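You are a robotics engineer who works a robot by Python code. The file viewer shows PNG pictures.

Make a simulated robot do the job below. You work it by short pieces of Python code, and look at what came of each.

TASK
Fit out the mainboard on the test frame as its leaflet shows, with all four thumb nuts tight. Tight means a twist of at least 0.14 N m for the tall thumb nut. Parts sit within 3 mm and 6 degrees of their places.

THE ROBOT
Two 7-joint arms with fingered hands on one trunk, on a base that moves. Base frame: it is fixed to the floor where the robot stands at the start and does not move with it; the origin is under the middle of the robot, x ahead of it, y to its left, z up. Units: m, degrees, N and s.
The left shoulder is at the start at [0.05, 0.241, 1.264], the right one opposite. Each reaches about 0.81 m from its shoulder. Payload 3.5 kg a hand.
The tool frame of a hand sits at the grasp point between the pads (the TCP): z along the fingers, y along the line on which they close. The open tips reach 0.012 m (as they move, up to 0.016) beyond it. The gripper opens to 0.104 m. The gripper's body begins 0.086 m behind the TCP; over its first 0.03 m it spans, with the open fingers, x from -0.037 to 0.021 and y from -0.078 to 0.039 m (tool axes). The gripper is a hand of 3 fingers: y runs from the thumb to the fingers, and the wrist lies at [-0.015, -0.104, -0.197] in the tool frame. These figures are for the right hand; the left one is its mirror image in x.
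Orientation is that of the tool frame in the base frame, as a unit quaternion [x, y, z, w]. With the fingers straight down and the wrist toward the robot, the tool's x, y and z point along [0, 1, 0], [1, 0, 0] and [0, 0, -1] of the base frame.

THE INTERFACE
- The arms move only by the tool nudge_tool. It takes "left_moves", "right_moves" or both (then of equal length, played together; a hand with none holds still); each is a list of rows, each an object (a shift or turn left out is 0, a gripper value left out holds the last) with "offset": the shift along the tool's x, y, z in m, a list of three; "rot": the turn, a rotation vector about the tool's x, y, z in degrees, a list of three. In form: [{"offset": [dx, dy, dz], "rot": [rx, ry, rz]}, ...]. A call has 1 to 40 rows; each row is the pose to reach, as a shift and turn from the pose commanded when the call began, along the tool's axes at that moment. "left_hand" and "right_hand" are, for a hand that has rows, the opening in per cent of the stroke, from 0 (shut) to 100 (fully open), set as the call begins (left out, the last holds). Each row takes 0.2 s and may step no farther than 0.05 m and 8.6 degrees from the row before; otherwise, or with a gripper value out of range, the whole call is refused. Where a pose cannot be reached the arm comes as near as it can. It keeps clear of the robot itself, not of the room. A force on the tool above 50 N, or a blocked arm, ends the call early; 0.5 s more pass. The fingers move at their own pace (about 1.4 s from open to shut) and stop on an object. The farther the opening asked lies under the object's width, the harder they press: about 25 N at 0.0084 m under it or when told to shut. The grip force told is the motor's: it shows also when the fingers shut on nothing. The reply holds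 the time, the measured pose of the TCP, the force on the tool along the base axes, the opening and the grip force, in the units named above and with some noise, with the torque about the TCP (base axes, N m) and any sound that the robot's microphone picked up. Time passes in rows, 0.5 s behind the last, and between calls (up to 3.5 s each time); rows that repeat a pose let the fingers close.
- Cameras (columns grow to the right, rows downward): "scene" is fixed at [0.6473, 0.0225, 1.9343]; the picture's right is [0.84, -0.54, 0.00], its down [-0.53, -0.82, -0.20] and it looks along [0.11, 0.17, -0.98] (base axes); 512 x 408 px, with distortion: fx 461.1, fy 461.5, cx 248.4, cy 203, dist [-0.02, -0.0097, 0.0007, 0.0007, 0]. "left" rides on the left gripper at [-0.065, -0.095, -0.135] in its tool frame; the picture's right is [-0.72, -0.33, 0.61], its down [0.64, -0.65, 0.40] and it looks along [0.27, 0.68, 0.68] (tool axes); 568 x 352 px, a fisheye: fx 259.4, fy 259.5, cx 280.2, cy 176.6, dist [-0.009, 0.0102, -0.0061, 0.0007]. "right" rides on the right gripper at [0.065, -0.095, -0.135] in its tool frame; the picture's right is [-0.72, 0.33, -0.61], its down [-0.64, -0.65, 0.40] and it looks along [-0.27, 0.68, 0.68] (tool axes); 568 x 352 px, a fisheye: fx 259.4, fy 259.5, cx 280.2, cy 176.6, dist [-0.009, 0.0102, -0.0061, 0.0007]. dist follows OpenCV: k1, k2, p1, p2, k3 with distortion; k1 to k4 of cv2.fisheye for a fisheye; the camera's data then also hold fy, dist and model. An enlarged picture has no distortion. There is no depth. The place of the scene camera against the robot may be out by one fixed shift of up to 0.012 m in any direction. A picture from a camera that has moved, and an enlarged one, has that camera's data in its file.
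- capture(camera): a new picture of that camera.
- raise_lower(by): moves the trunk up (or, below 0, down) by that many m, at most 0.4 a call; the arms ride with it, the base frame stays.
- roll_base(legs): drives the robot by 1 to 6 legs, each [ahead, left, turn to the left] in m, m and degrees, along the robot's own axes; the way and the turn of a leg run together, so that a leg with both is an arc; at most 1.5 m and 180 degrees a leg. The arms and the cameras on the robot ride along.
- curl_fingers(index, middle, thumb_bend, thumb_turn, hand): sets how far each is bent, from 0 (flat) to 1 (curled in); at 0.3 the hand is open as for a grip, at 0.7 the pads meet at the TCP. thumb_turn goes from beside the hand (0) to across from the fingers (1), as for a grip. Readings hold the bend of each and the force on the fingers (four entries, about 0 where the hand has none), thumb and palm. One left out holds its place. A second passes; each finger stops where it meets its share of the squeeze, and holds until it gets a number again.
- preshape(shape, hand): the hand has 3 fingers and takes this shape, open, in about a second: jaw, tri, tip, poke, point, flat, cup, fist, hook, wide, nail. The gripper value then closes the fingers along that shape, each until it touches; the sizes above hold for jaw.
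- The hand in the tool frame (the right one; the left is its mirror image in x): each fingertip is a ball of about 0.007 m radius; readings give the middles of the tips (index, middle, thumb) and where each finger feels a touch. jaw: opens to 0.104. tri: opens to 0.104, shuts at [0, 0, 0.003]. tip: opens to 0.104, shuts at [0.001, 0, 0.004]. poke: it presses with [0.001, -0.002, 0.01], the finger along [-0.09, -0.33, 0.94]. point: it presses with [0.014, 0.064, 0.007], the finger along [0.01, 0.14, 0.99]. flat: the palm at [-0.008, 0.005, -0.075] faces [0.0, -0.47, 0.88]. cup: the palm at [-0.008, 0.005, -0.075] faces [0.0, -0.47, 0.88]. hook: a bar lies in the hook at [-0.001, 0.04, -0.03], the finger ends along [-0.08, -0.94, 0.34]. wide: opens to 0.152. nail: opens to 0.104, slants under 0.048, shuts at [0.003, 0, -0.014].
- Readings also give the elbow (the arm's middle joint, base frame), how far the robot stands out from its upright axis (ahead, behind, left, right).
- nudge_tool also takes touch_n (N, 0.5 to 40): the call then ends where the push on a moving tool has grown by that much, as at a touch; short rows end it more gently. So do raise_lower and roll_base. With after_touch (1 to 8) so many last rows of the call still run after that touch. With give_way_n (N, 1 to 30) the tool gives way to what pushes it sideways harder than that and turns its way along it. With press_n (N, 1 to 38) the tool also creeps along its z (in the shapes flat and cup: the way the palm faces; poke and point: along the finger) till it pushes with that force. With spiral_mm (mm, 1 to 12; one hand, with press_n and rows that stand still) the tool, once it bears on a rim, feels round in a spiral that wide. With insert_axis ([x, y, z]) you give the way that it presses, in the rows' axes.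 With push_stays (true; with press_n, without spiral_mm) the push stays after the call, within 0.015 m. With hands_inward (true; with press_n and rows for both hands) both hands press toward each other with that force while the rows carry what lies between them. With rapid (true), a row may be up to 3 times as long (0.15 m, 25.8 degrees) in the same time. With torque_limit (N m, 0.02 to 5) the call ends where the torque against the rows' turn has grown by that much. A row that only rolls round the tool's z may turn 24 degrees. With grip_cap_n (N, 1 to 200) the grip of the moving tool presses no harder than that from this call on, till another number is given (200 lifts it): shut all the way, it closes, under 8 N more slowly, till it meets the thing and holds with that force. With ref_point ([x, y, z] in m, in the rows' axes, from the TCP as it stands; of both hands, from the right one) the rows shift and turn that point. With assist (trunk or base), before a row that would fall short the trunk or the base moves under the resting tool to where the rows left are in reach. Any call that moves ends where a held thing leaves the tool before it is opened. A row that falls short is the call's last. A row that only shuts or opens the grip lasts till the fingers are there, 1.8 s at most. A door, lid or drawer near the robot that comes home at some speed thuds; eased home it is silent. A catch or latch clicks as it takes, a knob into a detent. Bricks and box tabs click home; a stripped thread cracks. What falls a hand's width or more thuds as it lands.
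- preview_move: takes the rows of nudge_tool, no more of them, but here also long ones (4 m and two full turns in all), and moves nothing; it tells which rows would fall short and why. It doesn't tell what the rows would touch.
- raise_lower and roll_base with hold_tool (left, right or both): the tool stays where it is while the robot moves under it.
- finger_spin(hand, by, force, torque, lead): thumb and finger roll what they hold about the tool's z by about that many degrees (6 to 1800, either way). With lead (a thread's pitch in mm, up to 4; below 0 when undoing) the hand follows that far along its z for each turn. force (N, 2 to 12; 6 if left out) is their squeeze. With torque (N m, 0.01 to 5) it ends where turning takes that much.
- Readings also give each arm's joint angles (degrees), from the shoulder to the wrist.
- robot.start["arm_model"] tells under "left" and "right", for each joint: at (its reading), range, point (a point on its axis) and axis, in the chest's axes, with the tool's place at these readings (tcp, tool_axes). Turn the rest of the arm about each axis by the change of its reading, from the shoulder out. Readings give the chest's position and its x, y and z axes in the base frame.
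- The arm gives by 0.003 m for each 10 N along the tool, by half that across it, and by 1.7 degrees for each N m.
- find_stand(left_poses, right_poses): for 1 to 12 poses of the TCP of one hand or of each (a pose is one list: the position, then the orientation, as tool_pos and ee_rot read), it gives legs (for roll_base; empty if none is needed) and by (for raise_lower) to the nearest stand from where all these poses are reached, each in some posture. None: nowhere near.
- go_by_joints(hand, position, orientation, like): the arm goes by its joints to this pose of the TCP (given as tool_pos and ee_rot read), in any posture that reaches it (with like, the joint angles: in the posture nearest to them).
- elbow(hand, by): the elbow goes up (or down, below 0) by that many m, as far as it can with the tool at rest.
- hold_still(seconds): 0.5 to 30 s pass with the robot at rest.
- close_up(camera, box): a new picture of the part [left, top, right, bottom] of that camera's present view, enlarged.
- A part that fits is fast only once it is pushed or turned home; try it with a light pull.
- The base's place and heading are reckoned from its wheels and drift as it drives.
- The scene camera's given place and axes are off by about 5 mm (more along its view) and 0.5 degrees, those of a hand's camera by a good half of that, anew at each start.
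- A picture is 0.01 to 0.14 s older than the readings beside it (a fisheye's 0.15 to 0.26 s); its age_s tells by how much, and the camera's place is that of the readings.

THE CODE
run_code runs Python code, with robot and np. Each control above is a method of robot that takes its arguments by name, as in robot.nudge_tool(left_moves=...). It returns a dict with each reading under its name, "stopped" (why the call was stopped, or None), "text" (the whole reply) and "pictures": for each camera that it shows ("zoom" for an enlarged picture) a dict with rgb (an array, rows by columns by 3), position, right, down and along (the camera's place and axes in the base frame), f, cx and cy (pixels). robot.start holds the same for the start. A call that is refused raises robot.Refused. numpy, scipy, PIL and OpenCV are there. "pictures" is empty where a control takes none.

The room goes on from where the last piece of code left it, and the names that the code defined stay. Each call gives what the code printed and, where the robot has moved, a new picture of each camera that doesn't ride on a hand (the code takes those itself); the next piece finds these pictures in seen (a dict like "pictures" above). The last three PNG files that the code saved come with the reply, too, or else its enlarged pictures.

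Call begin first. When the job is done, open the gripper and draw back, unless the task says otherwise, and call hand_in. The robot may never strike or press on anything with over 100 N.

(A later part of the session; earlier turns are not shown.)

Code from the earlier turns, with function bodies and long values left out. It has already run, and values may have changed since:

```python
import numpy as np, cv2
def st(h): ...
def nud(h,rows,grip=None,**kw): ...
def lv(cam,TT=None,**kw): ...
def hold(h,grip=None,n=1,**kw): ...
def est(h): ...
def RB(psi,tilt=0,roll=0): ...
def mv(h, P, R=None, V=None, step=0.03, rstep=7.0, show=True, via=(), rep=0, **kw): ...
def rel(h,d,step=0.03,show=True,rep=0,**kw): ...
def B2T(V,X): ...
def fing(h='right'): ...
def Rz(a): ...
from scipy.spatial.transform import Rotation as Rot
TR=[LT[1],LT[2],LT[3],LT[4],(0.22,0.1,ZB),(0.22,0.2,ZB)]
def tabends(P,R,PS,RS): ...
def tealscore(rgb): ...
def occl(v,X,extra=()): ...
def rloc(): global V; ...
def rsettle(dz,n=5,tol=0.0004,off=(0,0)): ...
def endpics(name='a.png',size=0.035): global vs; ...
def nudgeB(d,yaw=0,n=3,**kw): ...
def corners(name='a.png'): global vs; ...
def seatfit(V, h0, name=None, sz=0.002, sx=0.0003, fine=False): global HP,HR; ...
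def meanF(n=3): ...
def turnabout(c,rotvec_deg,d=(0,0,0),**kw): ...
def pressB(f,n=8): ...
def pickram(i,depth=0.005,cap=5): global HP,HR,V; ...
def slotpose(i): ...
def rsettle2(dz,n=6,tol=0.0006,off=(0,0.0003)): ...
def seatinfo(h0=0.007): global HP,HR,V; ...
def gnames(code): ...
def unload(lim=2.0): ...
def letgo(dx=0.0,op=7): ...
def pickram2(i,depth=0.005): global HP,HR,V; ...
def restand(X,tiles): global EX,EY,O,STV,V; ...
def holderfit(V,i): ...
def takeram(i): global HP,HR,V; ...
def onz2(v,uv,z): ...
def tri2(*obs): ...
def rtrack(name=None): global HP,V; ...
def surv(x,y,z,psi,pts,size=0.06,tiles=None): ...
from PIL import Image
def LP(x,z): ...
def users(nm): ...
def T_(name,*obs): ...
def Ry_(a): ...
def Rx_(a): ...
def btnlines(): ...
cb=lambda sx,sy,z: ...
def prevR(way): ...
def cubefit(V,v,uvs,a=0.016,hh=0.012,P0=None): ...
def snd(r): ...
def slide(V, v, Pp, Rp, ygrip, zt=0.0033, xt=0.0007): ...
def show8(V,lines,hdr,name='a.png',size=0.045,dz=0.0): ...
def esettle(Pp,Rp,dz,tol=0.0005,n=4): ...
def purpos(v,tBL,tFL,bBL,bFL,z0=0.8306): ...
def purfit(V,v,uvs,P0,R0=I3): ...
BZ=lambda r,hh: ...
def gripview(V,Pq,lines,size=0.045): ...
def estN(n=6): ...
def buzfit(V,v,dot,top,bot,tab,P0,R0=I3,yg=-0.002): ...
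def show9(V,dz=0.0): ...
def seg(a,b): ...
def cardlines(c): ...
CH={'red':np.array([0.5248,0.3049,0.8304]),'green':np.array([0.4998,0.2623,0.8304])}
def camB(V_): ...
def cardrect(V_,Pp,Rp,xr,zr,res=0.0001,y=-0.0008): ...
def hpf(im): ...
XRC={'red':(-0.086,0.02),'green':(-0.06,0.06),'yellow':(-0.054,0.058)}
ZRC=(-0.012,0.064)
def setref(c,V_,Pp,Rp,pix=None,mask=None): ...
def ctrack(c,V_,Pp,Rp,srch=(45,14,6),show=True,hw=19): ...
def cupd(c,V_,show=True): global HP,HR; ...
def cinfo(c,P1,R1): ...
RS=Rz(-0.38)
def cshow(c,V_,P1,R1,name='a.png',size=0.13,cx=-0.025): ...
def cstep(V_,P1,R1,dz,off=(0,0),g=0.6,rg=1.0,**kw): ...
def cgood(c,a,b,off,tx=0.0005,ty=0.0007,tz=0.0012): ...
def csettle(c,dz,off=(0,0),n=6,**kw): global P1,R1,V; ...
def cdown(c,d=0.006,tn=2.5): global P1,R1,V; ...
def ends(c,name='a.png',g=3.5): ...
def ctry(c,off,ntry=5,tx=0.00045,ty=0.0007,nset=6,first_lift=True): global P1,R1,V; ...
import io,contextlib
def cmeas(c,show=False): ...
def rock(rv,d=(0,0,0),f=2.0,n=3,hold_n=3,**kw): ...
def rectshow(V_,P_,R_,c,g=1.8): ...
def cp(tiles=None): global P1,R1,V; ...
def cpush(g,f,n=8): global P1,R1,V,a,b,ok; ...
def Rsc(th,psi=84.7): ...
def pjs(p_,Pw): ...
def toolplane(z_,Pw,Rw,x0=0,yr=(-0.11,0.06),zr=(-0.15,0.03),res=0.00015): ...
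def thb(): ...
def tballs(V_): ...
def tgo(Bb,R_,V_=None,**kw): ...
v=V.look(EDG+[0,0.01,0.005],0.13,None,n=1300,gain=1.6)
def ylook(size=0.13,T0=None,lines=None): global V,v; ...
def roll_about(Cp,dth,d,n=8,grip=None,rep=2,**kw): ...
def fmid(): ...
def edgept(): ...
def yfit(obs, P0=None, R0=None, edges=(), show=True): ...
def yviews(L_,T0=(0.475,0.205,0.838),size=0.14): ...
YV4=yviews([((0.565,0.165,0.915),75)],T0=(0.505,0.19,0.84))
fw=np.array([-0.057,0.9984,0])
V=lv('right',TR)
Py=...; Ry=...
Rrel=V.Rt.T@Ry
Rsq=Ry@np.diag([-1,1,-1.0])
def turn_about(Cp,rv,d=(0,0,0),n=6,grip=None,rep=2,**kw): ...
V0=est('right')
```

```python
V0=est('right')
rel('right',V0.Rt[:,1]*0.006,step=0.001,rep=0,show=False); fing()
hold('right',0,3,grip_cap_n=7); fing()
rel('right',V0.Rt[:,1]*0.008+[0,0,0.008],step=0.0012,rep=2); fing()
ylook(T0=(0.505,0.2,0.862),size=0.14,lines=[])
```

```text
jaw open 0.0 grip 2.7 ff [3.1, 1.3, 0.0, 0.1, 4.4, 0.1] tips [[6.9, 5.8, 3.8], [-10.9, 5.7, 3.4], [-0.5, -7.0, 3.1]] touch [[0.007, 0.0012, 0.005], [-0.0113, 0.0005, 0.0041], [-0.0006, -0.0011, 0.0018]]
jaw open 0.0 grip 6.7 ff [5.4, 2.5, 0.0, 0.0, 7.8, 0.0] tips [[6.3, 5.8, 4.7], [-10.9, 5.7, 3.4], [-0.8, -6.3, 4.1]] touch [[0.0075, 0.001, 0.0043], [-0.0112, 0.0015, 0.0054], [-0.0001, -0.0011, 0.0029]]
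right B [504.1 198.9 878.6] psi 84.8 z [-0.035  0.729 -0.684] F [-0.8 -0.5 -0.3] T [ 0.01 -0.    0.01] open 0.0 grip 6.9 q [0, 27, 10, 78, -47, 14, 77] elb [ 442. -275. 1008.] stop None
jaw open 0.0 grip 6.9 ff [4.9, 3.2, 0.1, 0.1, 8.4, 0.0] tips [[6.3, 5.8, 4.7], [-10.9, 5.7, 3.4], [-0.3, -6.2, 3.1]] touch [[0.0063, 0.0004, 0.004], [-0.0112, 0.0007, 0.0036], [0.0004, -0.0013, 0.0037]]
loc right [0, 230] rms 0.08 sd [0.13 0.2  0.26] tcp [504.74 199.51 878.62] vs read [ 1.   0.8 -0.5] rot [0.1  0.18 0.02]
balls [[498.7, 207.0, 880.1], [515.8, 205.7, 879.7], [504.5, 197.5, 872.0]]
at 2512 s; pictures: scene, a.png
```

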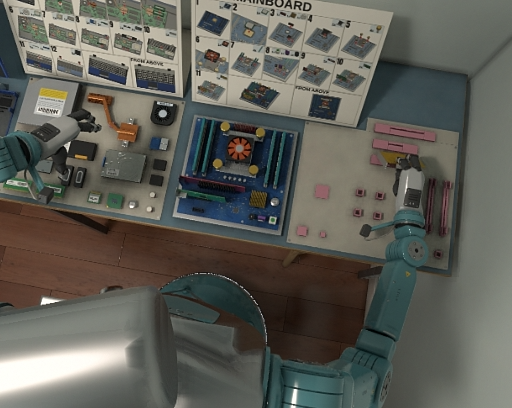

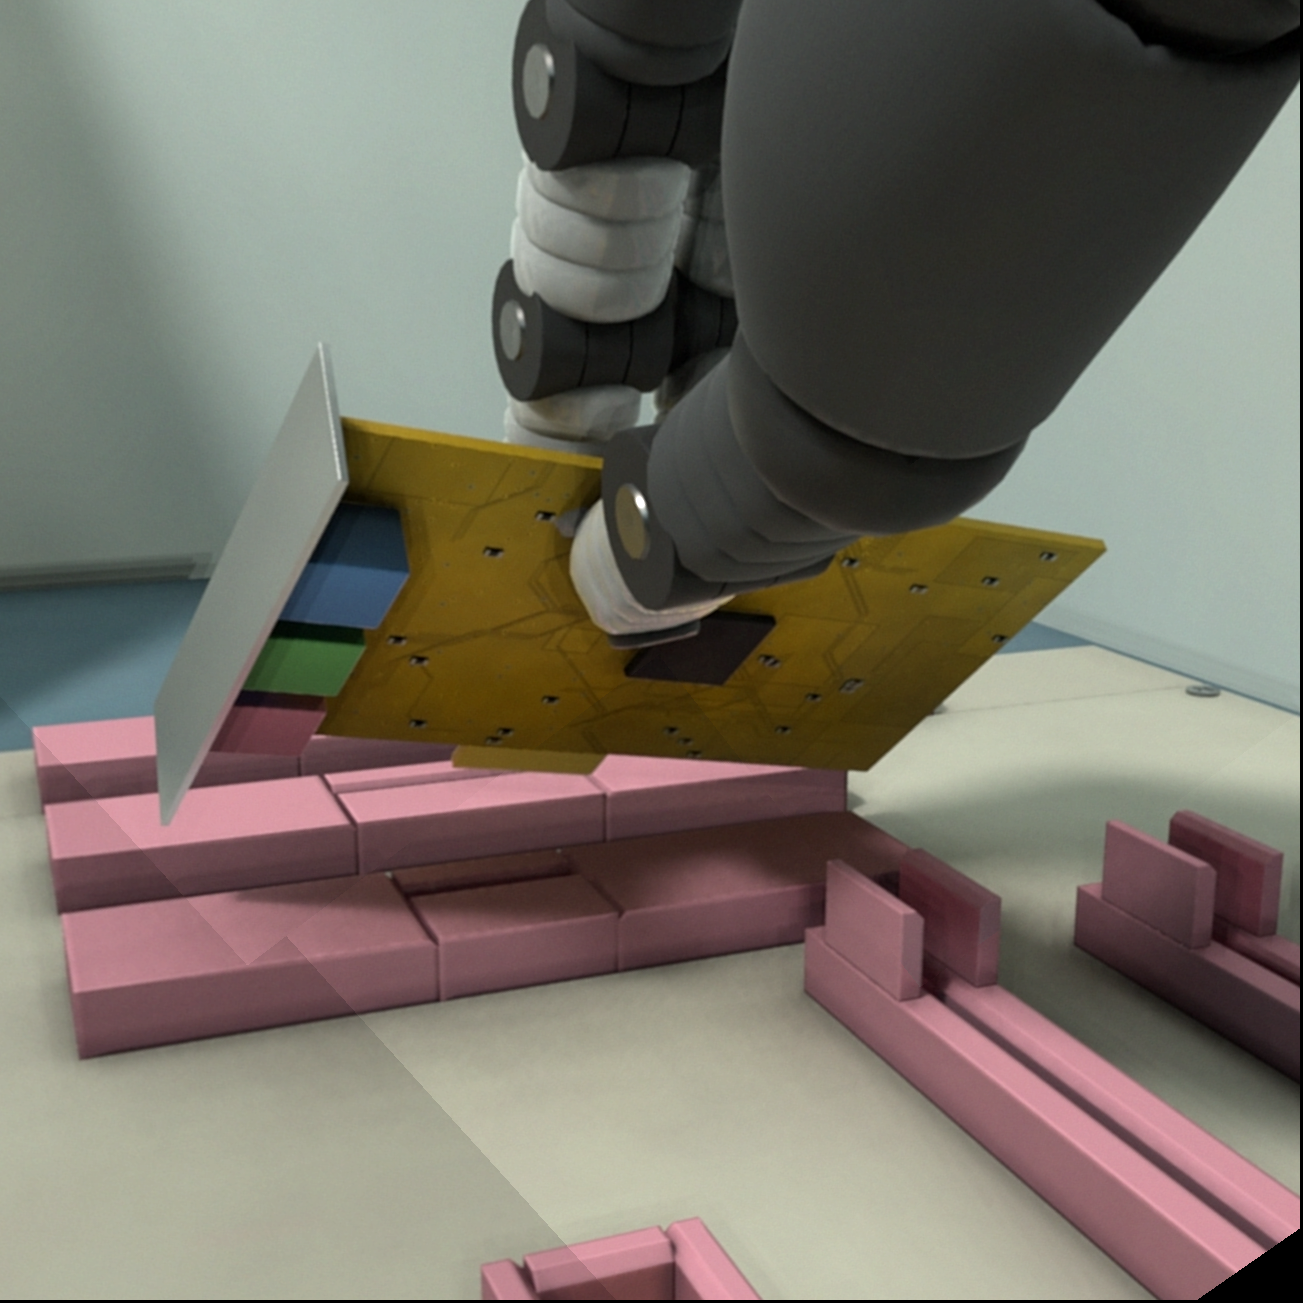

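```python
rel('right',(0,0.003,0.025),step=0.004,rep=0,show=False)
RG=Rx_(3)@RB(90)
mv('right',np.array([0.503,0.215,0.918]),RG,None,step=0.004,rstep=2.5,rep=3); fing()
c='yellow'
V=lv('right',TR)
Py=V.P+np.array([0.008,0,-0.047]); Ry=np.eye(3)
for xx in (-0.035,0,0.035): V.look(Py+[xx,0,0.028],0.06,None,n=700)
v=V.look(Py+[0,0,0.028],0.125,None,n=1500,gain=2.0); Image.fromarray(v['rgb']).save('a.png')
```

```text
right B [502.8 213.9 919.7] psi 90.0 z [-0.005  0.056 -0.998] F [-0.3  0.6 -0.1] T [0.01 0.02 0.  ] open 0.0 grip 7.2 q [73, 68, -93, 83, 62, -29, 33] elb [ 563. -153. 1226.] stop None
jaw open 0.0 grip 7.2 ff [5.1, 3.1, 0.1, 0.0, 8.2, 0.0] tips [[6.3, 5.8, 4.7], [-10.4, 4.8, 3.2], [1.2, -5.9, 4.8]] touch [[0.006, 0.0011, 0.0038], [-0.0105, 0.0002, 0.0024], [0.0004, -0.0006, 0.0047]]
loc right [0, 71] rms 0.06 sd [0.46 0.45 0.46] tcp [501.99 214.75 918.91] vs read [-1.7  1.7 -1.4] rot [ 0.   -0.    0.03]
at 2518 s; pictures: scene, a.png
```

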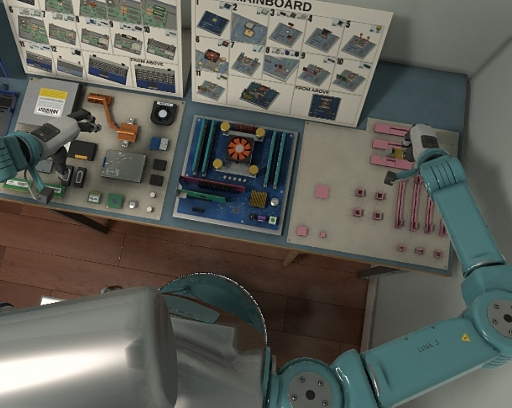

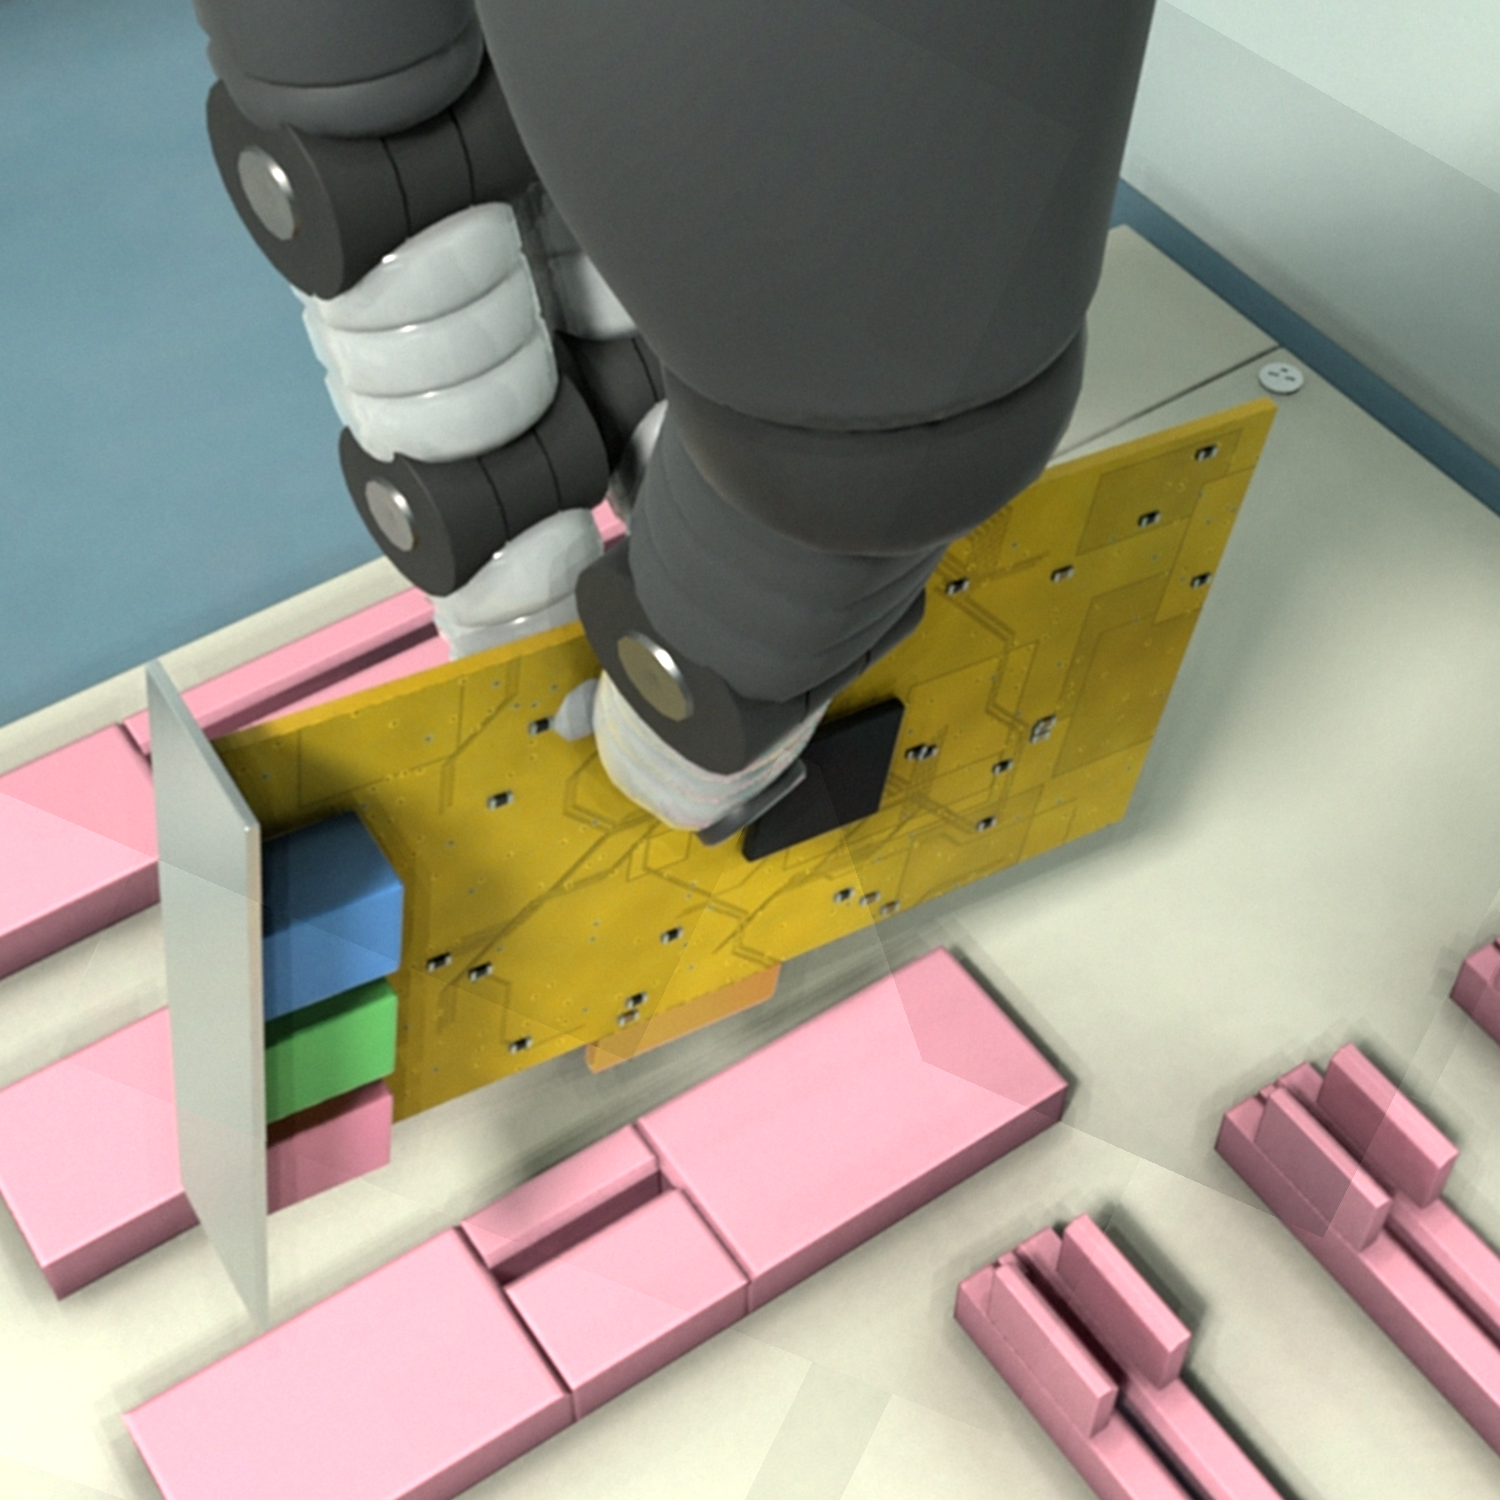

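```python
Py,Ry=yfit([(v,(51.8,-0.8,54),(1277,408)),(v,(51.8,0.8,54),(1268,397)),(v,(51.8,-0.8,0),(1121,823)),(v,(-48.7,-14.4,62),(254,826)),(v,(-48.7,1.6,62),(151,663)),(v,(-48.7,-14.4,0),(264,1332)),(v,(10,-0.9,0),(781,965)),(v,(-10,-0.9,0),(594,1044))],Py,Ry,edges=[(v,(-48.2,0.8,54),(51.8,0.8,54),(213,738)),(v,(-48.2,0.8,54),(51.8,0.8,54),(578,622)),(v,(-48.2,-0.8,0),(51.8,-0.8,0),(393,1124))])
print([(Ry.T@(b_-Py)*1000).round(1) for b_ in tballs(V)], np.degrees(Rot.from_matrix(Ry).as_rotvec()))
Image.fromarray(rectshow(V,Py,Ry,c,g=2.0)).save('a.png')
```

```text
res [ 0.7  1.9 -2.2  2.  -1.  -0.3 -0.6  2.9  0.5 -2.  -0.8  4.   0.7 -1.   4.4 -4.   1.6  2.5 -0.1]
  BL [456.1 217.  874.8]
  BR [555.  213.2 860.4]
  FL [463.8 215.  928.2]
  FR [562.7 211.2 913.8]
  F30 [541.1 212.  916.9]
  brk far low [454.9 203.5 874.4]
  brk front low [463.7 201.2 935.7]
  tab [503.  215.4 862.4]
  x [ 0.989 -0.038 -0.144] z [ 0.143 -0.037  0.989]
[array([-14.9,   5.9,  44.8]), array([ 1.4,  5.6, 48.7]), array([-9.3, -5.5, 45.3])] [ 1.9709  8.24   -2.3537]
at 2518 s; pictures: a.png
```

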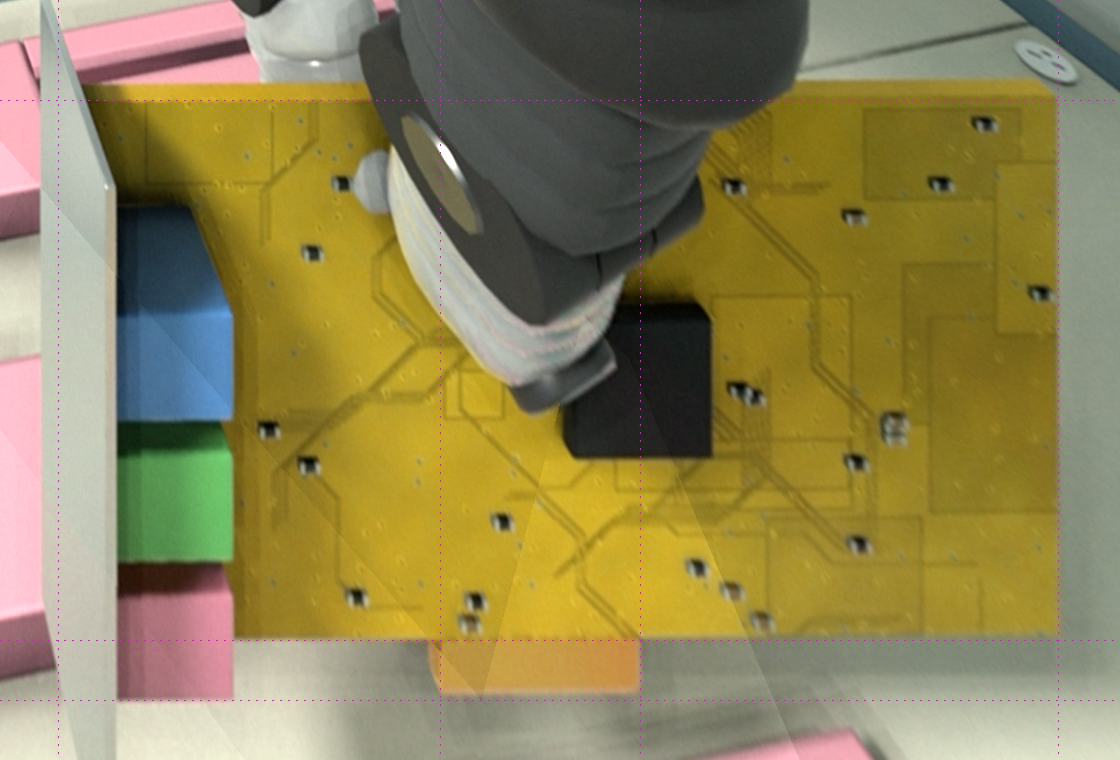

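```python
Py=Py+Ry@[0,0,0.0003]; Ry=Ry@Ry_(-0.15)
pixY=[(313,253),(269,430),(309,466),(357,597),(503,522),(474,612),(697,568),(732,592),(763,619),(859,545),(857,463),(895,428),(745,392),(855,217),(941,184),(985,124),(1035,293),(815,275),(820,365),(585,545),(360,400),(265,190),(915,265),(760,470)]
im0=cardrect(V,Py,Ry,XRC[c],ZRC)
pixY=[(u_,w_+3) for u_,w_ in pixY]
setref(c,V,Py,Ry,pixY); HP=B2T(V,Py); HR=V.Rt.T@Ry; print(HP*1000)
def toprect(V_,x0,x1,y0,y1,z,res=0.00005,g=1.5):
    X_,Y_=np.meshgrid(np.arange(x0,x1,res),np.arange(y1,y0,-res)); out=V_.sample(np.stack([X_,Y_,np.full_like(X_,z)],-1))
    if isinstance(out,tuple): out=out[0]
    im=np.clip(np.asarray(out,np.float32).reshape(X_.shape+(3,))*g,0,255).astype(np.uint8)
    for xx in np.arange(np.ceil(x0*200)/200,x1,0.005): im[::10,min(im.shape[1]-1,int((xx-x0)/res))]=(255,255,0)
    for yy in np.arange(np.ceil(y0*200)/200,y1,0.005): im[min(im.shape[0]-1,int((y1-yy)/res)),::10]=(255,255,0)
    return im
V.look(np.array([0.493,0.221,0.83]),0.04,None,n=800)
a_=toprect(V,0.470,0.525,0.210,0.230,0.8302); b_=toprect(YV4[0][0],0.470,0.525,0.250,0.270,0.8302)
Image.fromarray(np.vstack([a_,b_[:, :a_.shape[1]]])).save('a.png')
```

```text
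[-1.991  -1.4853 50.7489]
at 2518 s; pictures: a.png
```

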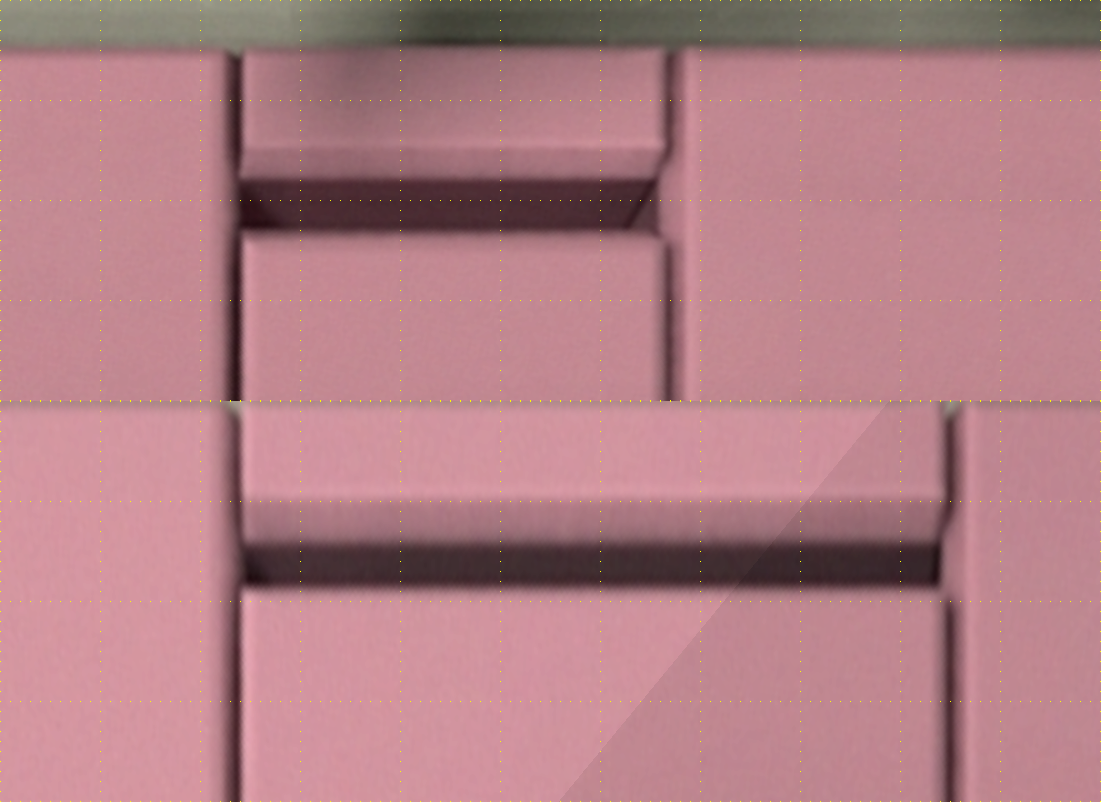

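```python
CT=TR
def cmeas(c,show=False):
    with contextlib.redirect_stdout(io.StringIO()) as so_:
        V_=lv('right',CT)
    if not V_.loc: print('  NO LOC')
    P1,R1,ok=cupd(c,V_,show=show)
    if not ok: print('  TRACK NOT OK')
    a,b=cinfo(c,P1,R1)
    return V_,P1,R1,ok and V_.loc,a,b
RS_board=RS.copy(); CH['yellow']=np.array([0.49265,0.22035,0.8304])
PS=CH['yellow']; RS=np.eye(3)
V,P1,R1,ok,a,b=cmeas(c,True)
cstep(V,P1,R1,0.022,(0,0),g=1,step=0.004); st('right')
V,P1,R1,ok,a,b=cmeas(c,True)
print(csettle(c,0.009,(0,0),n=4)); st('right'); fing()
ends(c,g=1.8)
```

```text
track n 24 med 0.013 max 0.06 shift [-0.06 -0.01  0.05] rot [-0.01 -0.02 -0.05] True
  tabL [ 0.4  -3.77 33.27] tabR [20.18 -4.56 30.46] rot [ 1.96  8.06 -2.41]
right B [486.4 220.3 903.7] psi 92.8 z [ 0.134  0.026 -0.991] F [-0.2 -0.5 -1. ] T [-0.05 -0.02  0.02] open 0.0 grip 7.0 q [72, 63, -93, 83, 50, -36, 39] elb [ 551. -131. 1215.] stop None
track n 24 med 0.021 max 0.06 shift [-0.13  0.04 -0.04] rot [ 0.06  0.12 -0.04] True
  tabL [-8.72  1.09 17.57] tabR [11.28  1.17 17.57] rot [0.34 0.02 0.21]
  tabL [-8.71  1.1  17.57] tabR [11.29  1.17 17.56] rot [0.34 0.02 0.2 ]
  tabL [-10.41  -0.36   2.15] tabR [9.57 0.18 1.66] rot [-0.65  1.4   1.55]
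True
right B [485.4 219.8 889.3] psi 92.8 z [ 0.135  0.018 -0.991] F [ 0.1 -1.1 -0.6] T [-0.02  0.04  0.01] open 0.0 grip 7.3 q [71, 62, -94, 82, 49, -35, 40] elb [ 546. -128. 1207.] stop None
jaw open 0.0 grip 7.3 ff [5.2, 2.6, 0.0, 0.0, 7.9, 0.1] tips [[6.3, 5.8, 4.7], [-11.2, 6.2, 3.5], [0.4, -6.1, 3.8]] touch [[0.0071, 0.001, 0.0039], [-0.0111, 0.0009, 0.0047], [-0.0004, -0.0012, 0.0036]]
at 2521 s; pictures: scene, a.png, b.png
```

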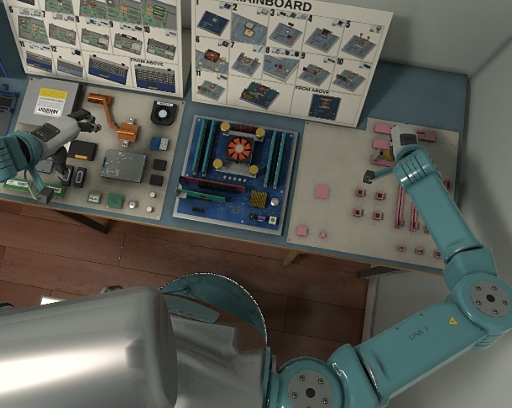

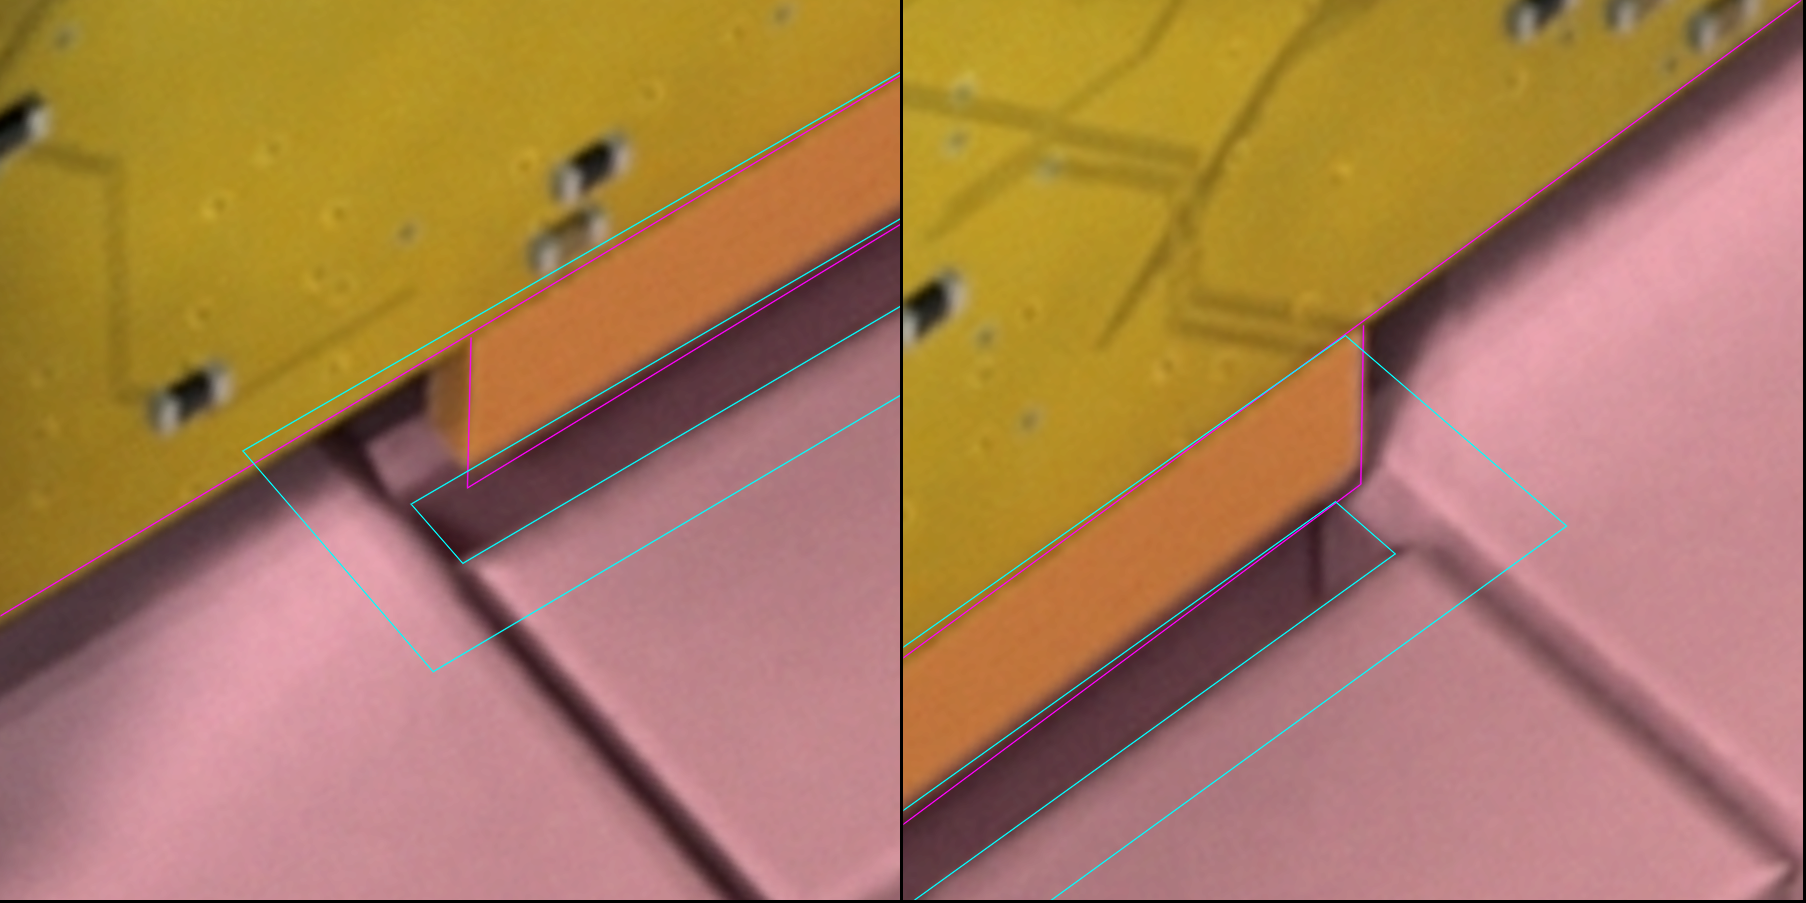

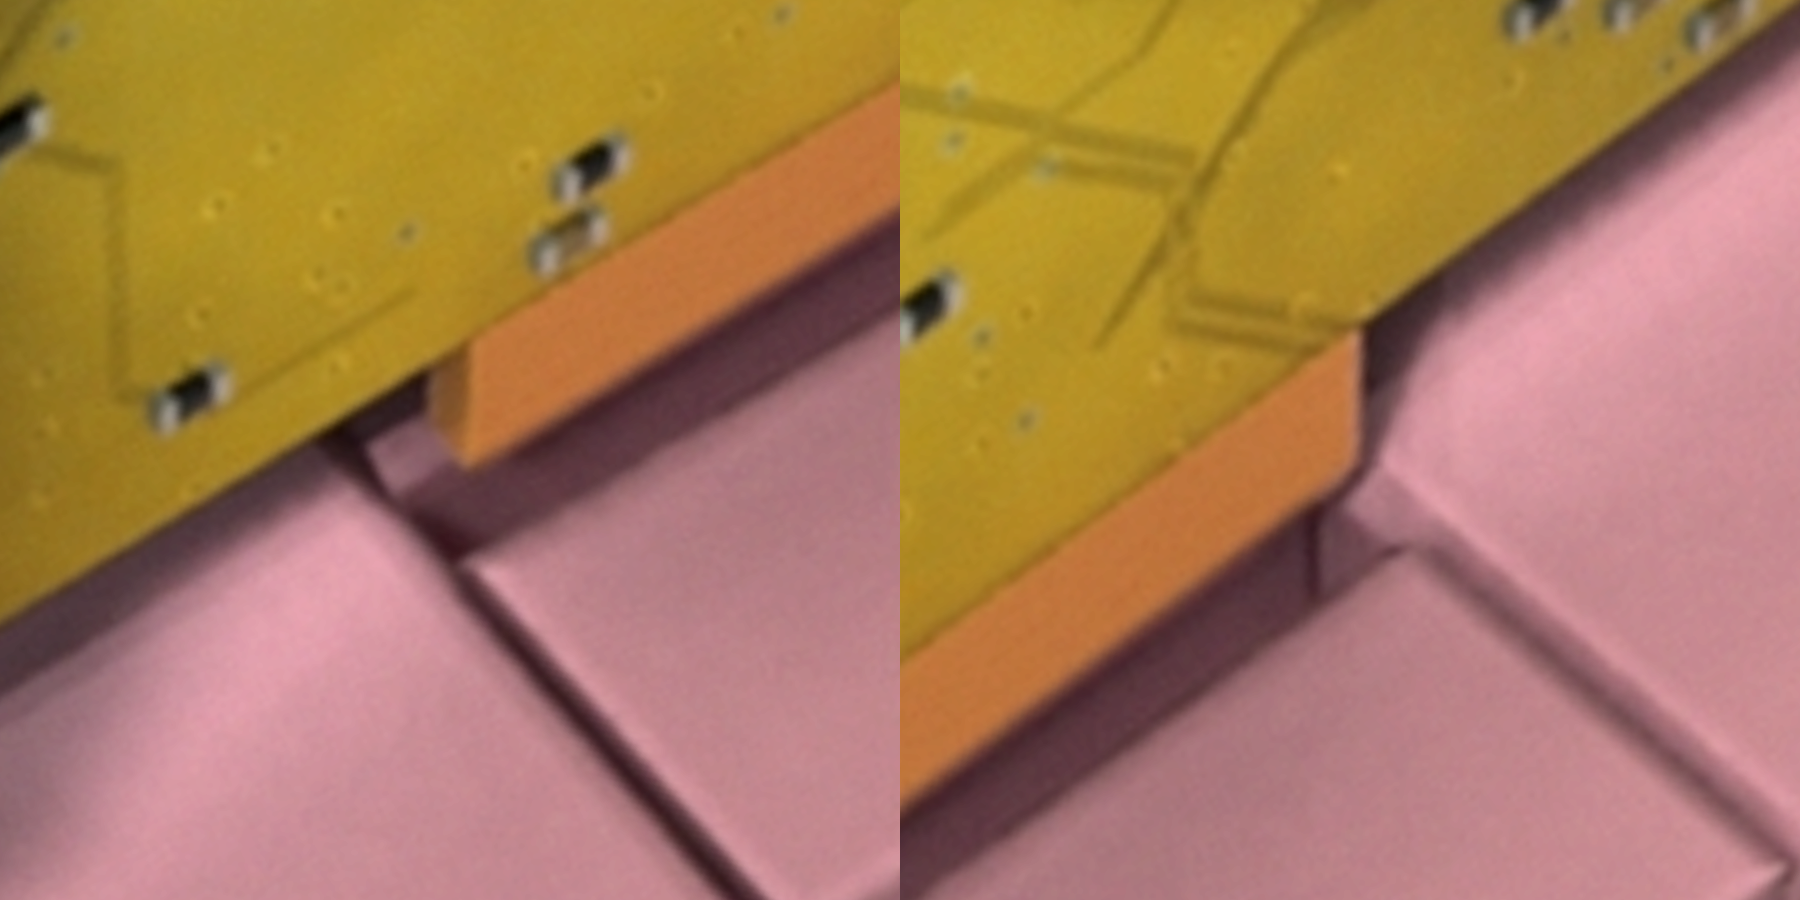

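```python
cstep(V,P1,R1,0.008,(0,0),rg=0.7,rep=2)
V,P1,R1,ok,a,b=cmeas(c)
if abs((a[0]+b[0])/2)>0.0006 or max(abs(a[1]),abs(b[1]))>0.0007:
    cstep(V,P1,R1,0.008,(0,0),rg=0.0,rep=2); V,P1,R1,ok,a,b=cmeas(c)
rel('right',(0,0,-0.0095),step=0.0008,touch_n=2.0,rep=1); fing()
V,P1,R1,ok,a,b=cmeas(c)
ends(c,g=1.8)
```

```text
tabL [-10.66  -0.65   2.3 ] tabR [ 9.34 -0.49  2.03] rot [-0.5   0.77  0.45]
  tabL [-10.35   0.5    2.11] tabR [9.65 0.66 1.88] rot [-0.56  0.65  0.45]
right B [484.6 219.5 881.2] psi 91.8 z [ 0.152  0.019 -0.988] F [-0.  -0.1  0.5] T [ 0.01 -0.03  0.03] open 0.0 grip 6.9 q [70, 60, -93, 81, 45, -36, 43] elb [ 548. -125. 1202.] stop stopped in row 12 (right hand): the force on the tool changed by as much as was asked; the commanded pose now lies on the row's line, as far along as the tool got
jaw open 0.0 grip 6.9 ff [5.3, 3.5, 0.0, 0.0, 9.0, 0.0] tips [[6.3, 5.8, 4.7], [-10.3, 5.5, 3.8], [0.4, -6.1, 3.8]] touch [[0.0076, 0.0016, 0.0039], [-0.0111, 0.0001, 0.0032], [-0.0001, -0.0011, 0.0043]]
  tabL [-9.97  0.32 -5.58] tabR [10.03  0.04 -5.6 ] rot [-0.4   0.06 -0.79]
at 2526 s; pictures: scene, a.png, b.png
```

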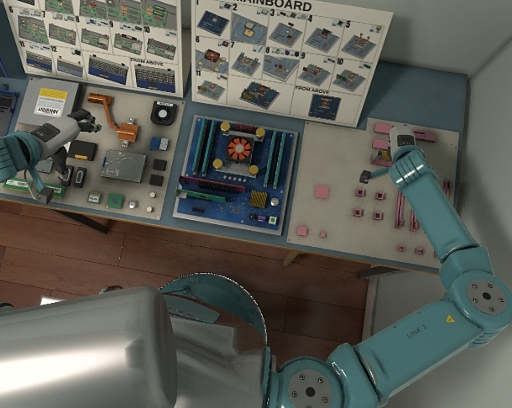

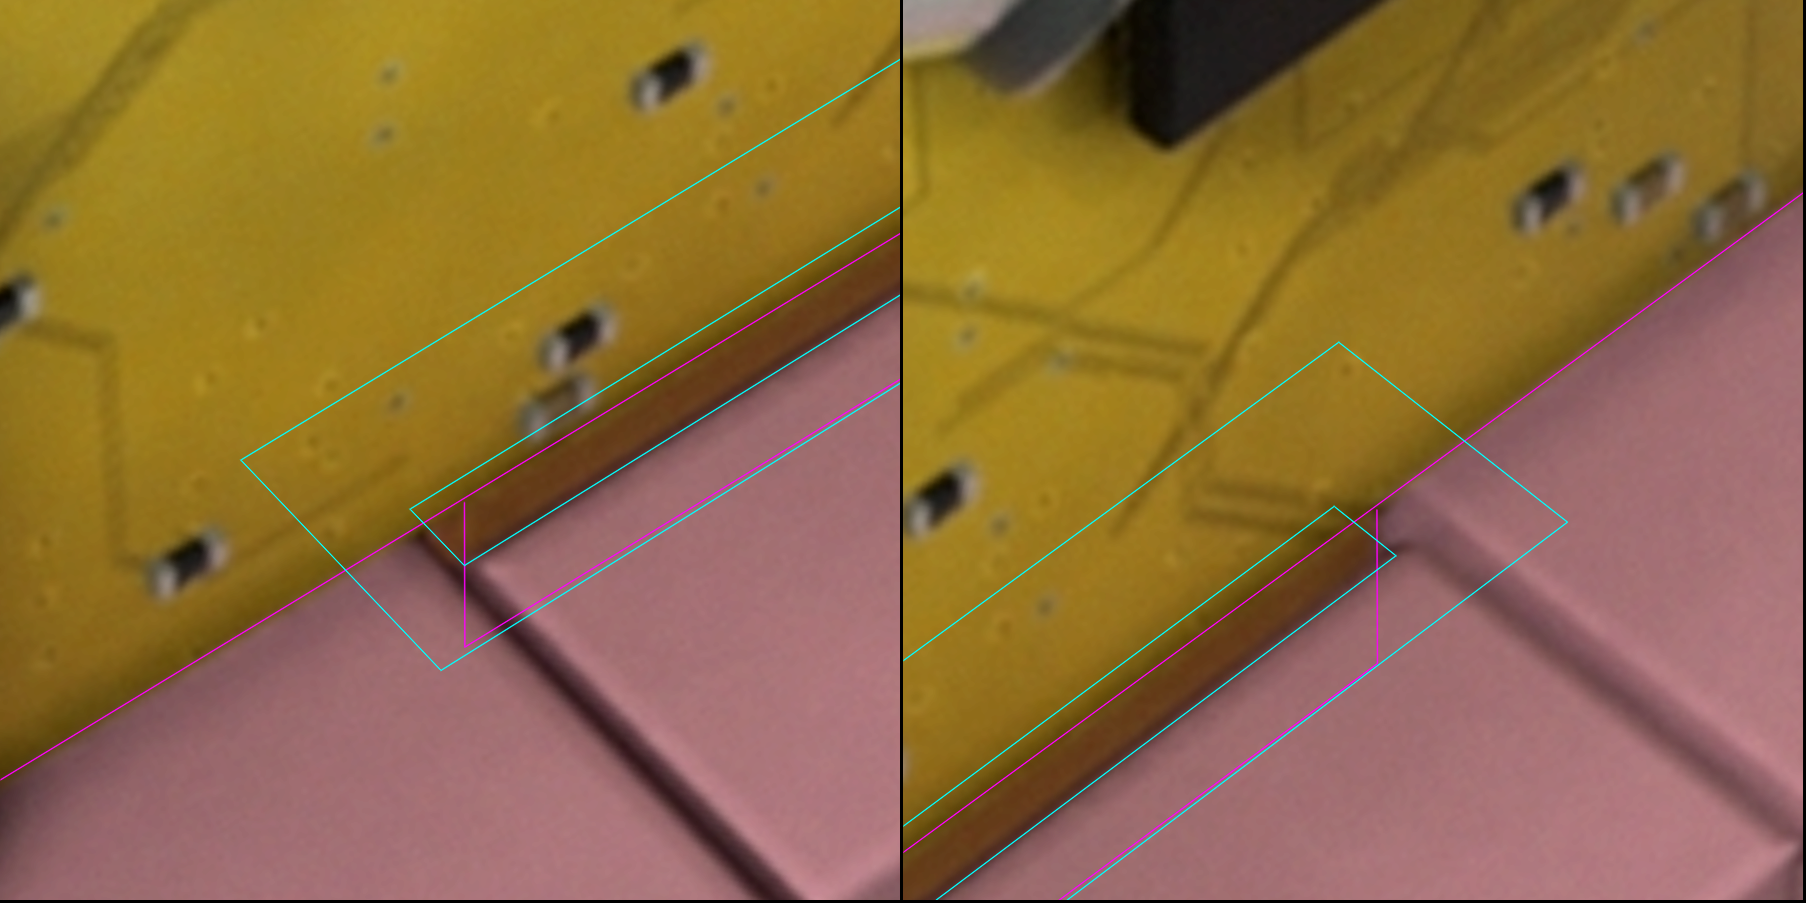

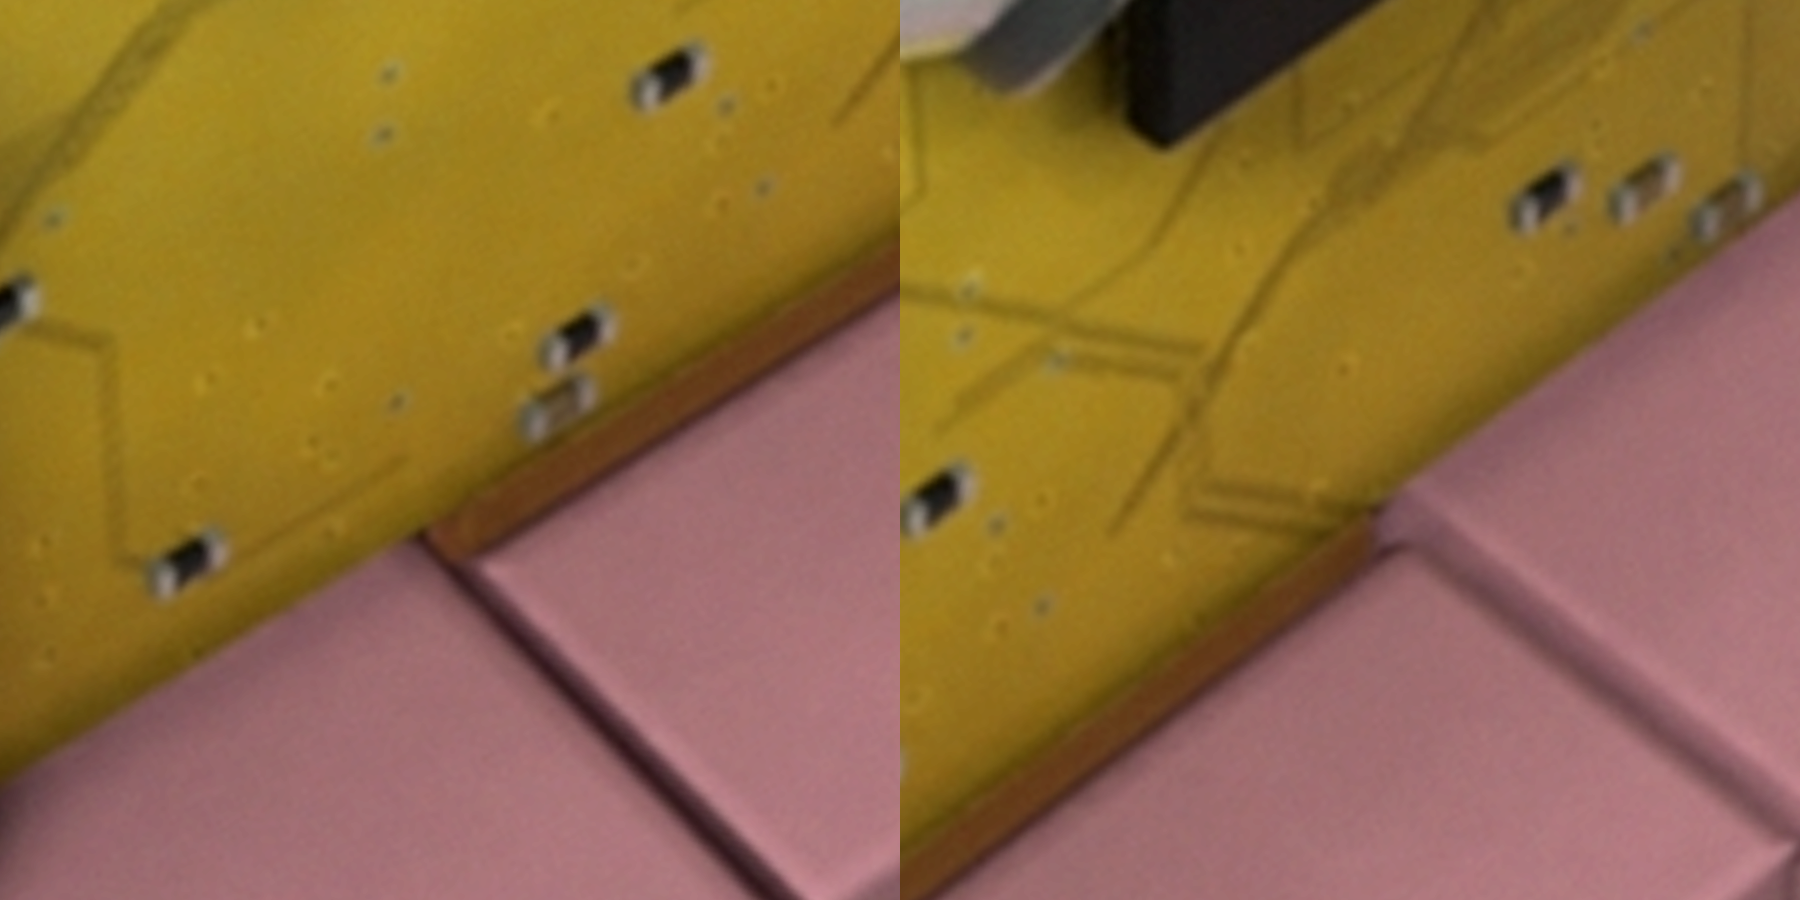

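```python
hold('right',0,2,grip_cap_n=2)
hold('right',10,3); hold('right',24,3); fing()
rel('right',(0,0,0.02),step=0.004,rep=0,show=False)
RG=Rz(-1.5)@Rx_(3)@RB(90); PG=CH[c]+[-0.0003,0.00025,0.0534]
mv('right',PG+[0,0,0.016],RG,None,step=0.004,rstep=3,rep=3,show=False)
V=lv('right',TR)
for xx in (-0.03,0.02): V.look(CH[c]+[xx,0,0.028],0.07,None,n=700)
P1,R1,ok=ctrack(c,V,P1,R1); cinfo(c,P1,R1)
mv('right',PG,RG,V,step=0.003,rep=3,touch_n=2.5)
V=lv('right',TR); print((V.P-PG)*1000)
for xx in (-0.03,0.0,0.03): V.look(CH[c]+[xx,0,0.028],0.07,None,n=700)
P1,R1,ok=ctrack(c,V,P1,R1); cinfo(c,P1,R1)
print([(R1.T@(b_-P1)*1000).round(1) for b_ in tballs(V)])
Image.fromarray(rectshow(V,P1,R1,c,g=2.0)).save('a.png')
```

```text
jaw open 0.025 grip 0.1 ff [0.0, 0.1, 0.1, 0.0, 0.0, 0.1] tips [[6.1, 20.2, 3.6], [-11.0, 19.8, 4.6], [-0.2, -20.0, 2.8]] touch None
loc right [0, 66] rms 0.07 sd [0.43 0.41 0.43] tcp [491.68 221.5  901.27] vs read [-0.5  1.1 -0.8] rot [ 0.03 -0.04  0.02]
track n 15 med 0.055 max 0.15 shift [ 0.07 -0.36  0.41] rot [ 0.4  -0.03 -0.01] True
  tabL [-9.89  0.   -5.18] tabR [10.11 -0.27 -5.19] rot [ 0.01  0.03 -0.8 ]
right B [492.4 219.2 884.3] psi 88.3 z [ 0.004  0.053 -0.999] F [-0.4  0.7  0.1] T [ 0.06  0.03 -0.02] open 0.025 grip 0.2 q [68, 63, -91, 79, 55, -28, 40] elb [ 554. -141. 1208.] stop None
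loc right [0, 63] rms 0.07 sd [0.42 0.4  0.42] tcp [492.91 220.28 884.21] vs read [ 0.3  1.7 -0.4] rot [ 0.02 -0.02 -0.06]
[ 0.5638 -0.325   0.4075]
track n 9 med 0.06 max 0.11 shift [-0.18  0.03  0.08] rot [0.15 0.09 0.08] True
  tabL [-10.08   0.04  -5.09] tabR [ 9.92 -0.21 -5.13] rot [ 0.16  0.12 -0.72]
[array([-5.6, 20.6, 50.3]), array([11.5, 20. , 49.4]), array([  0.2, -19.6,  49.1])]
at 2535 s; pictures: scene, a.png
```

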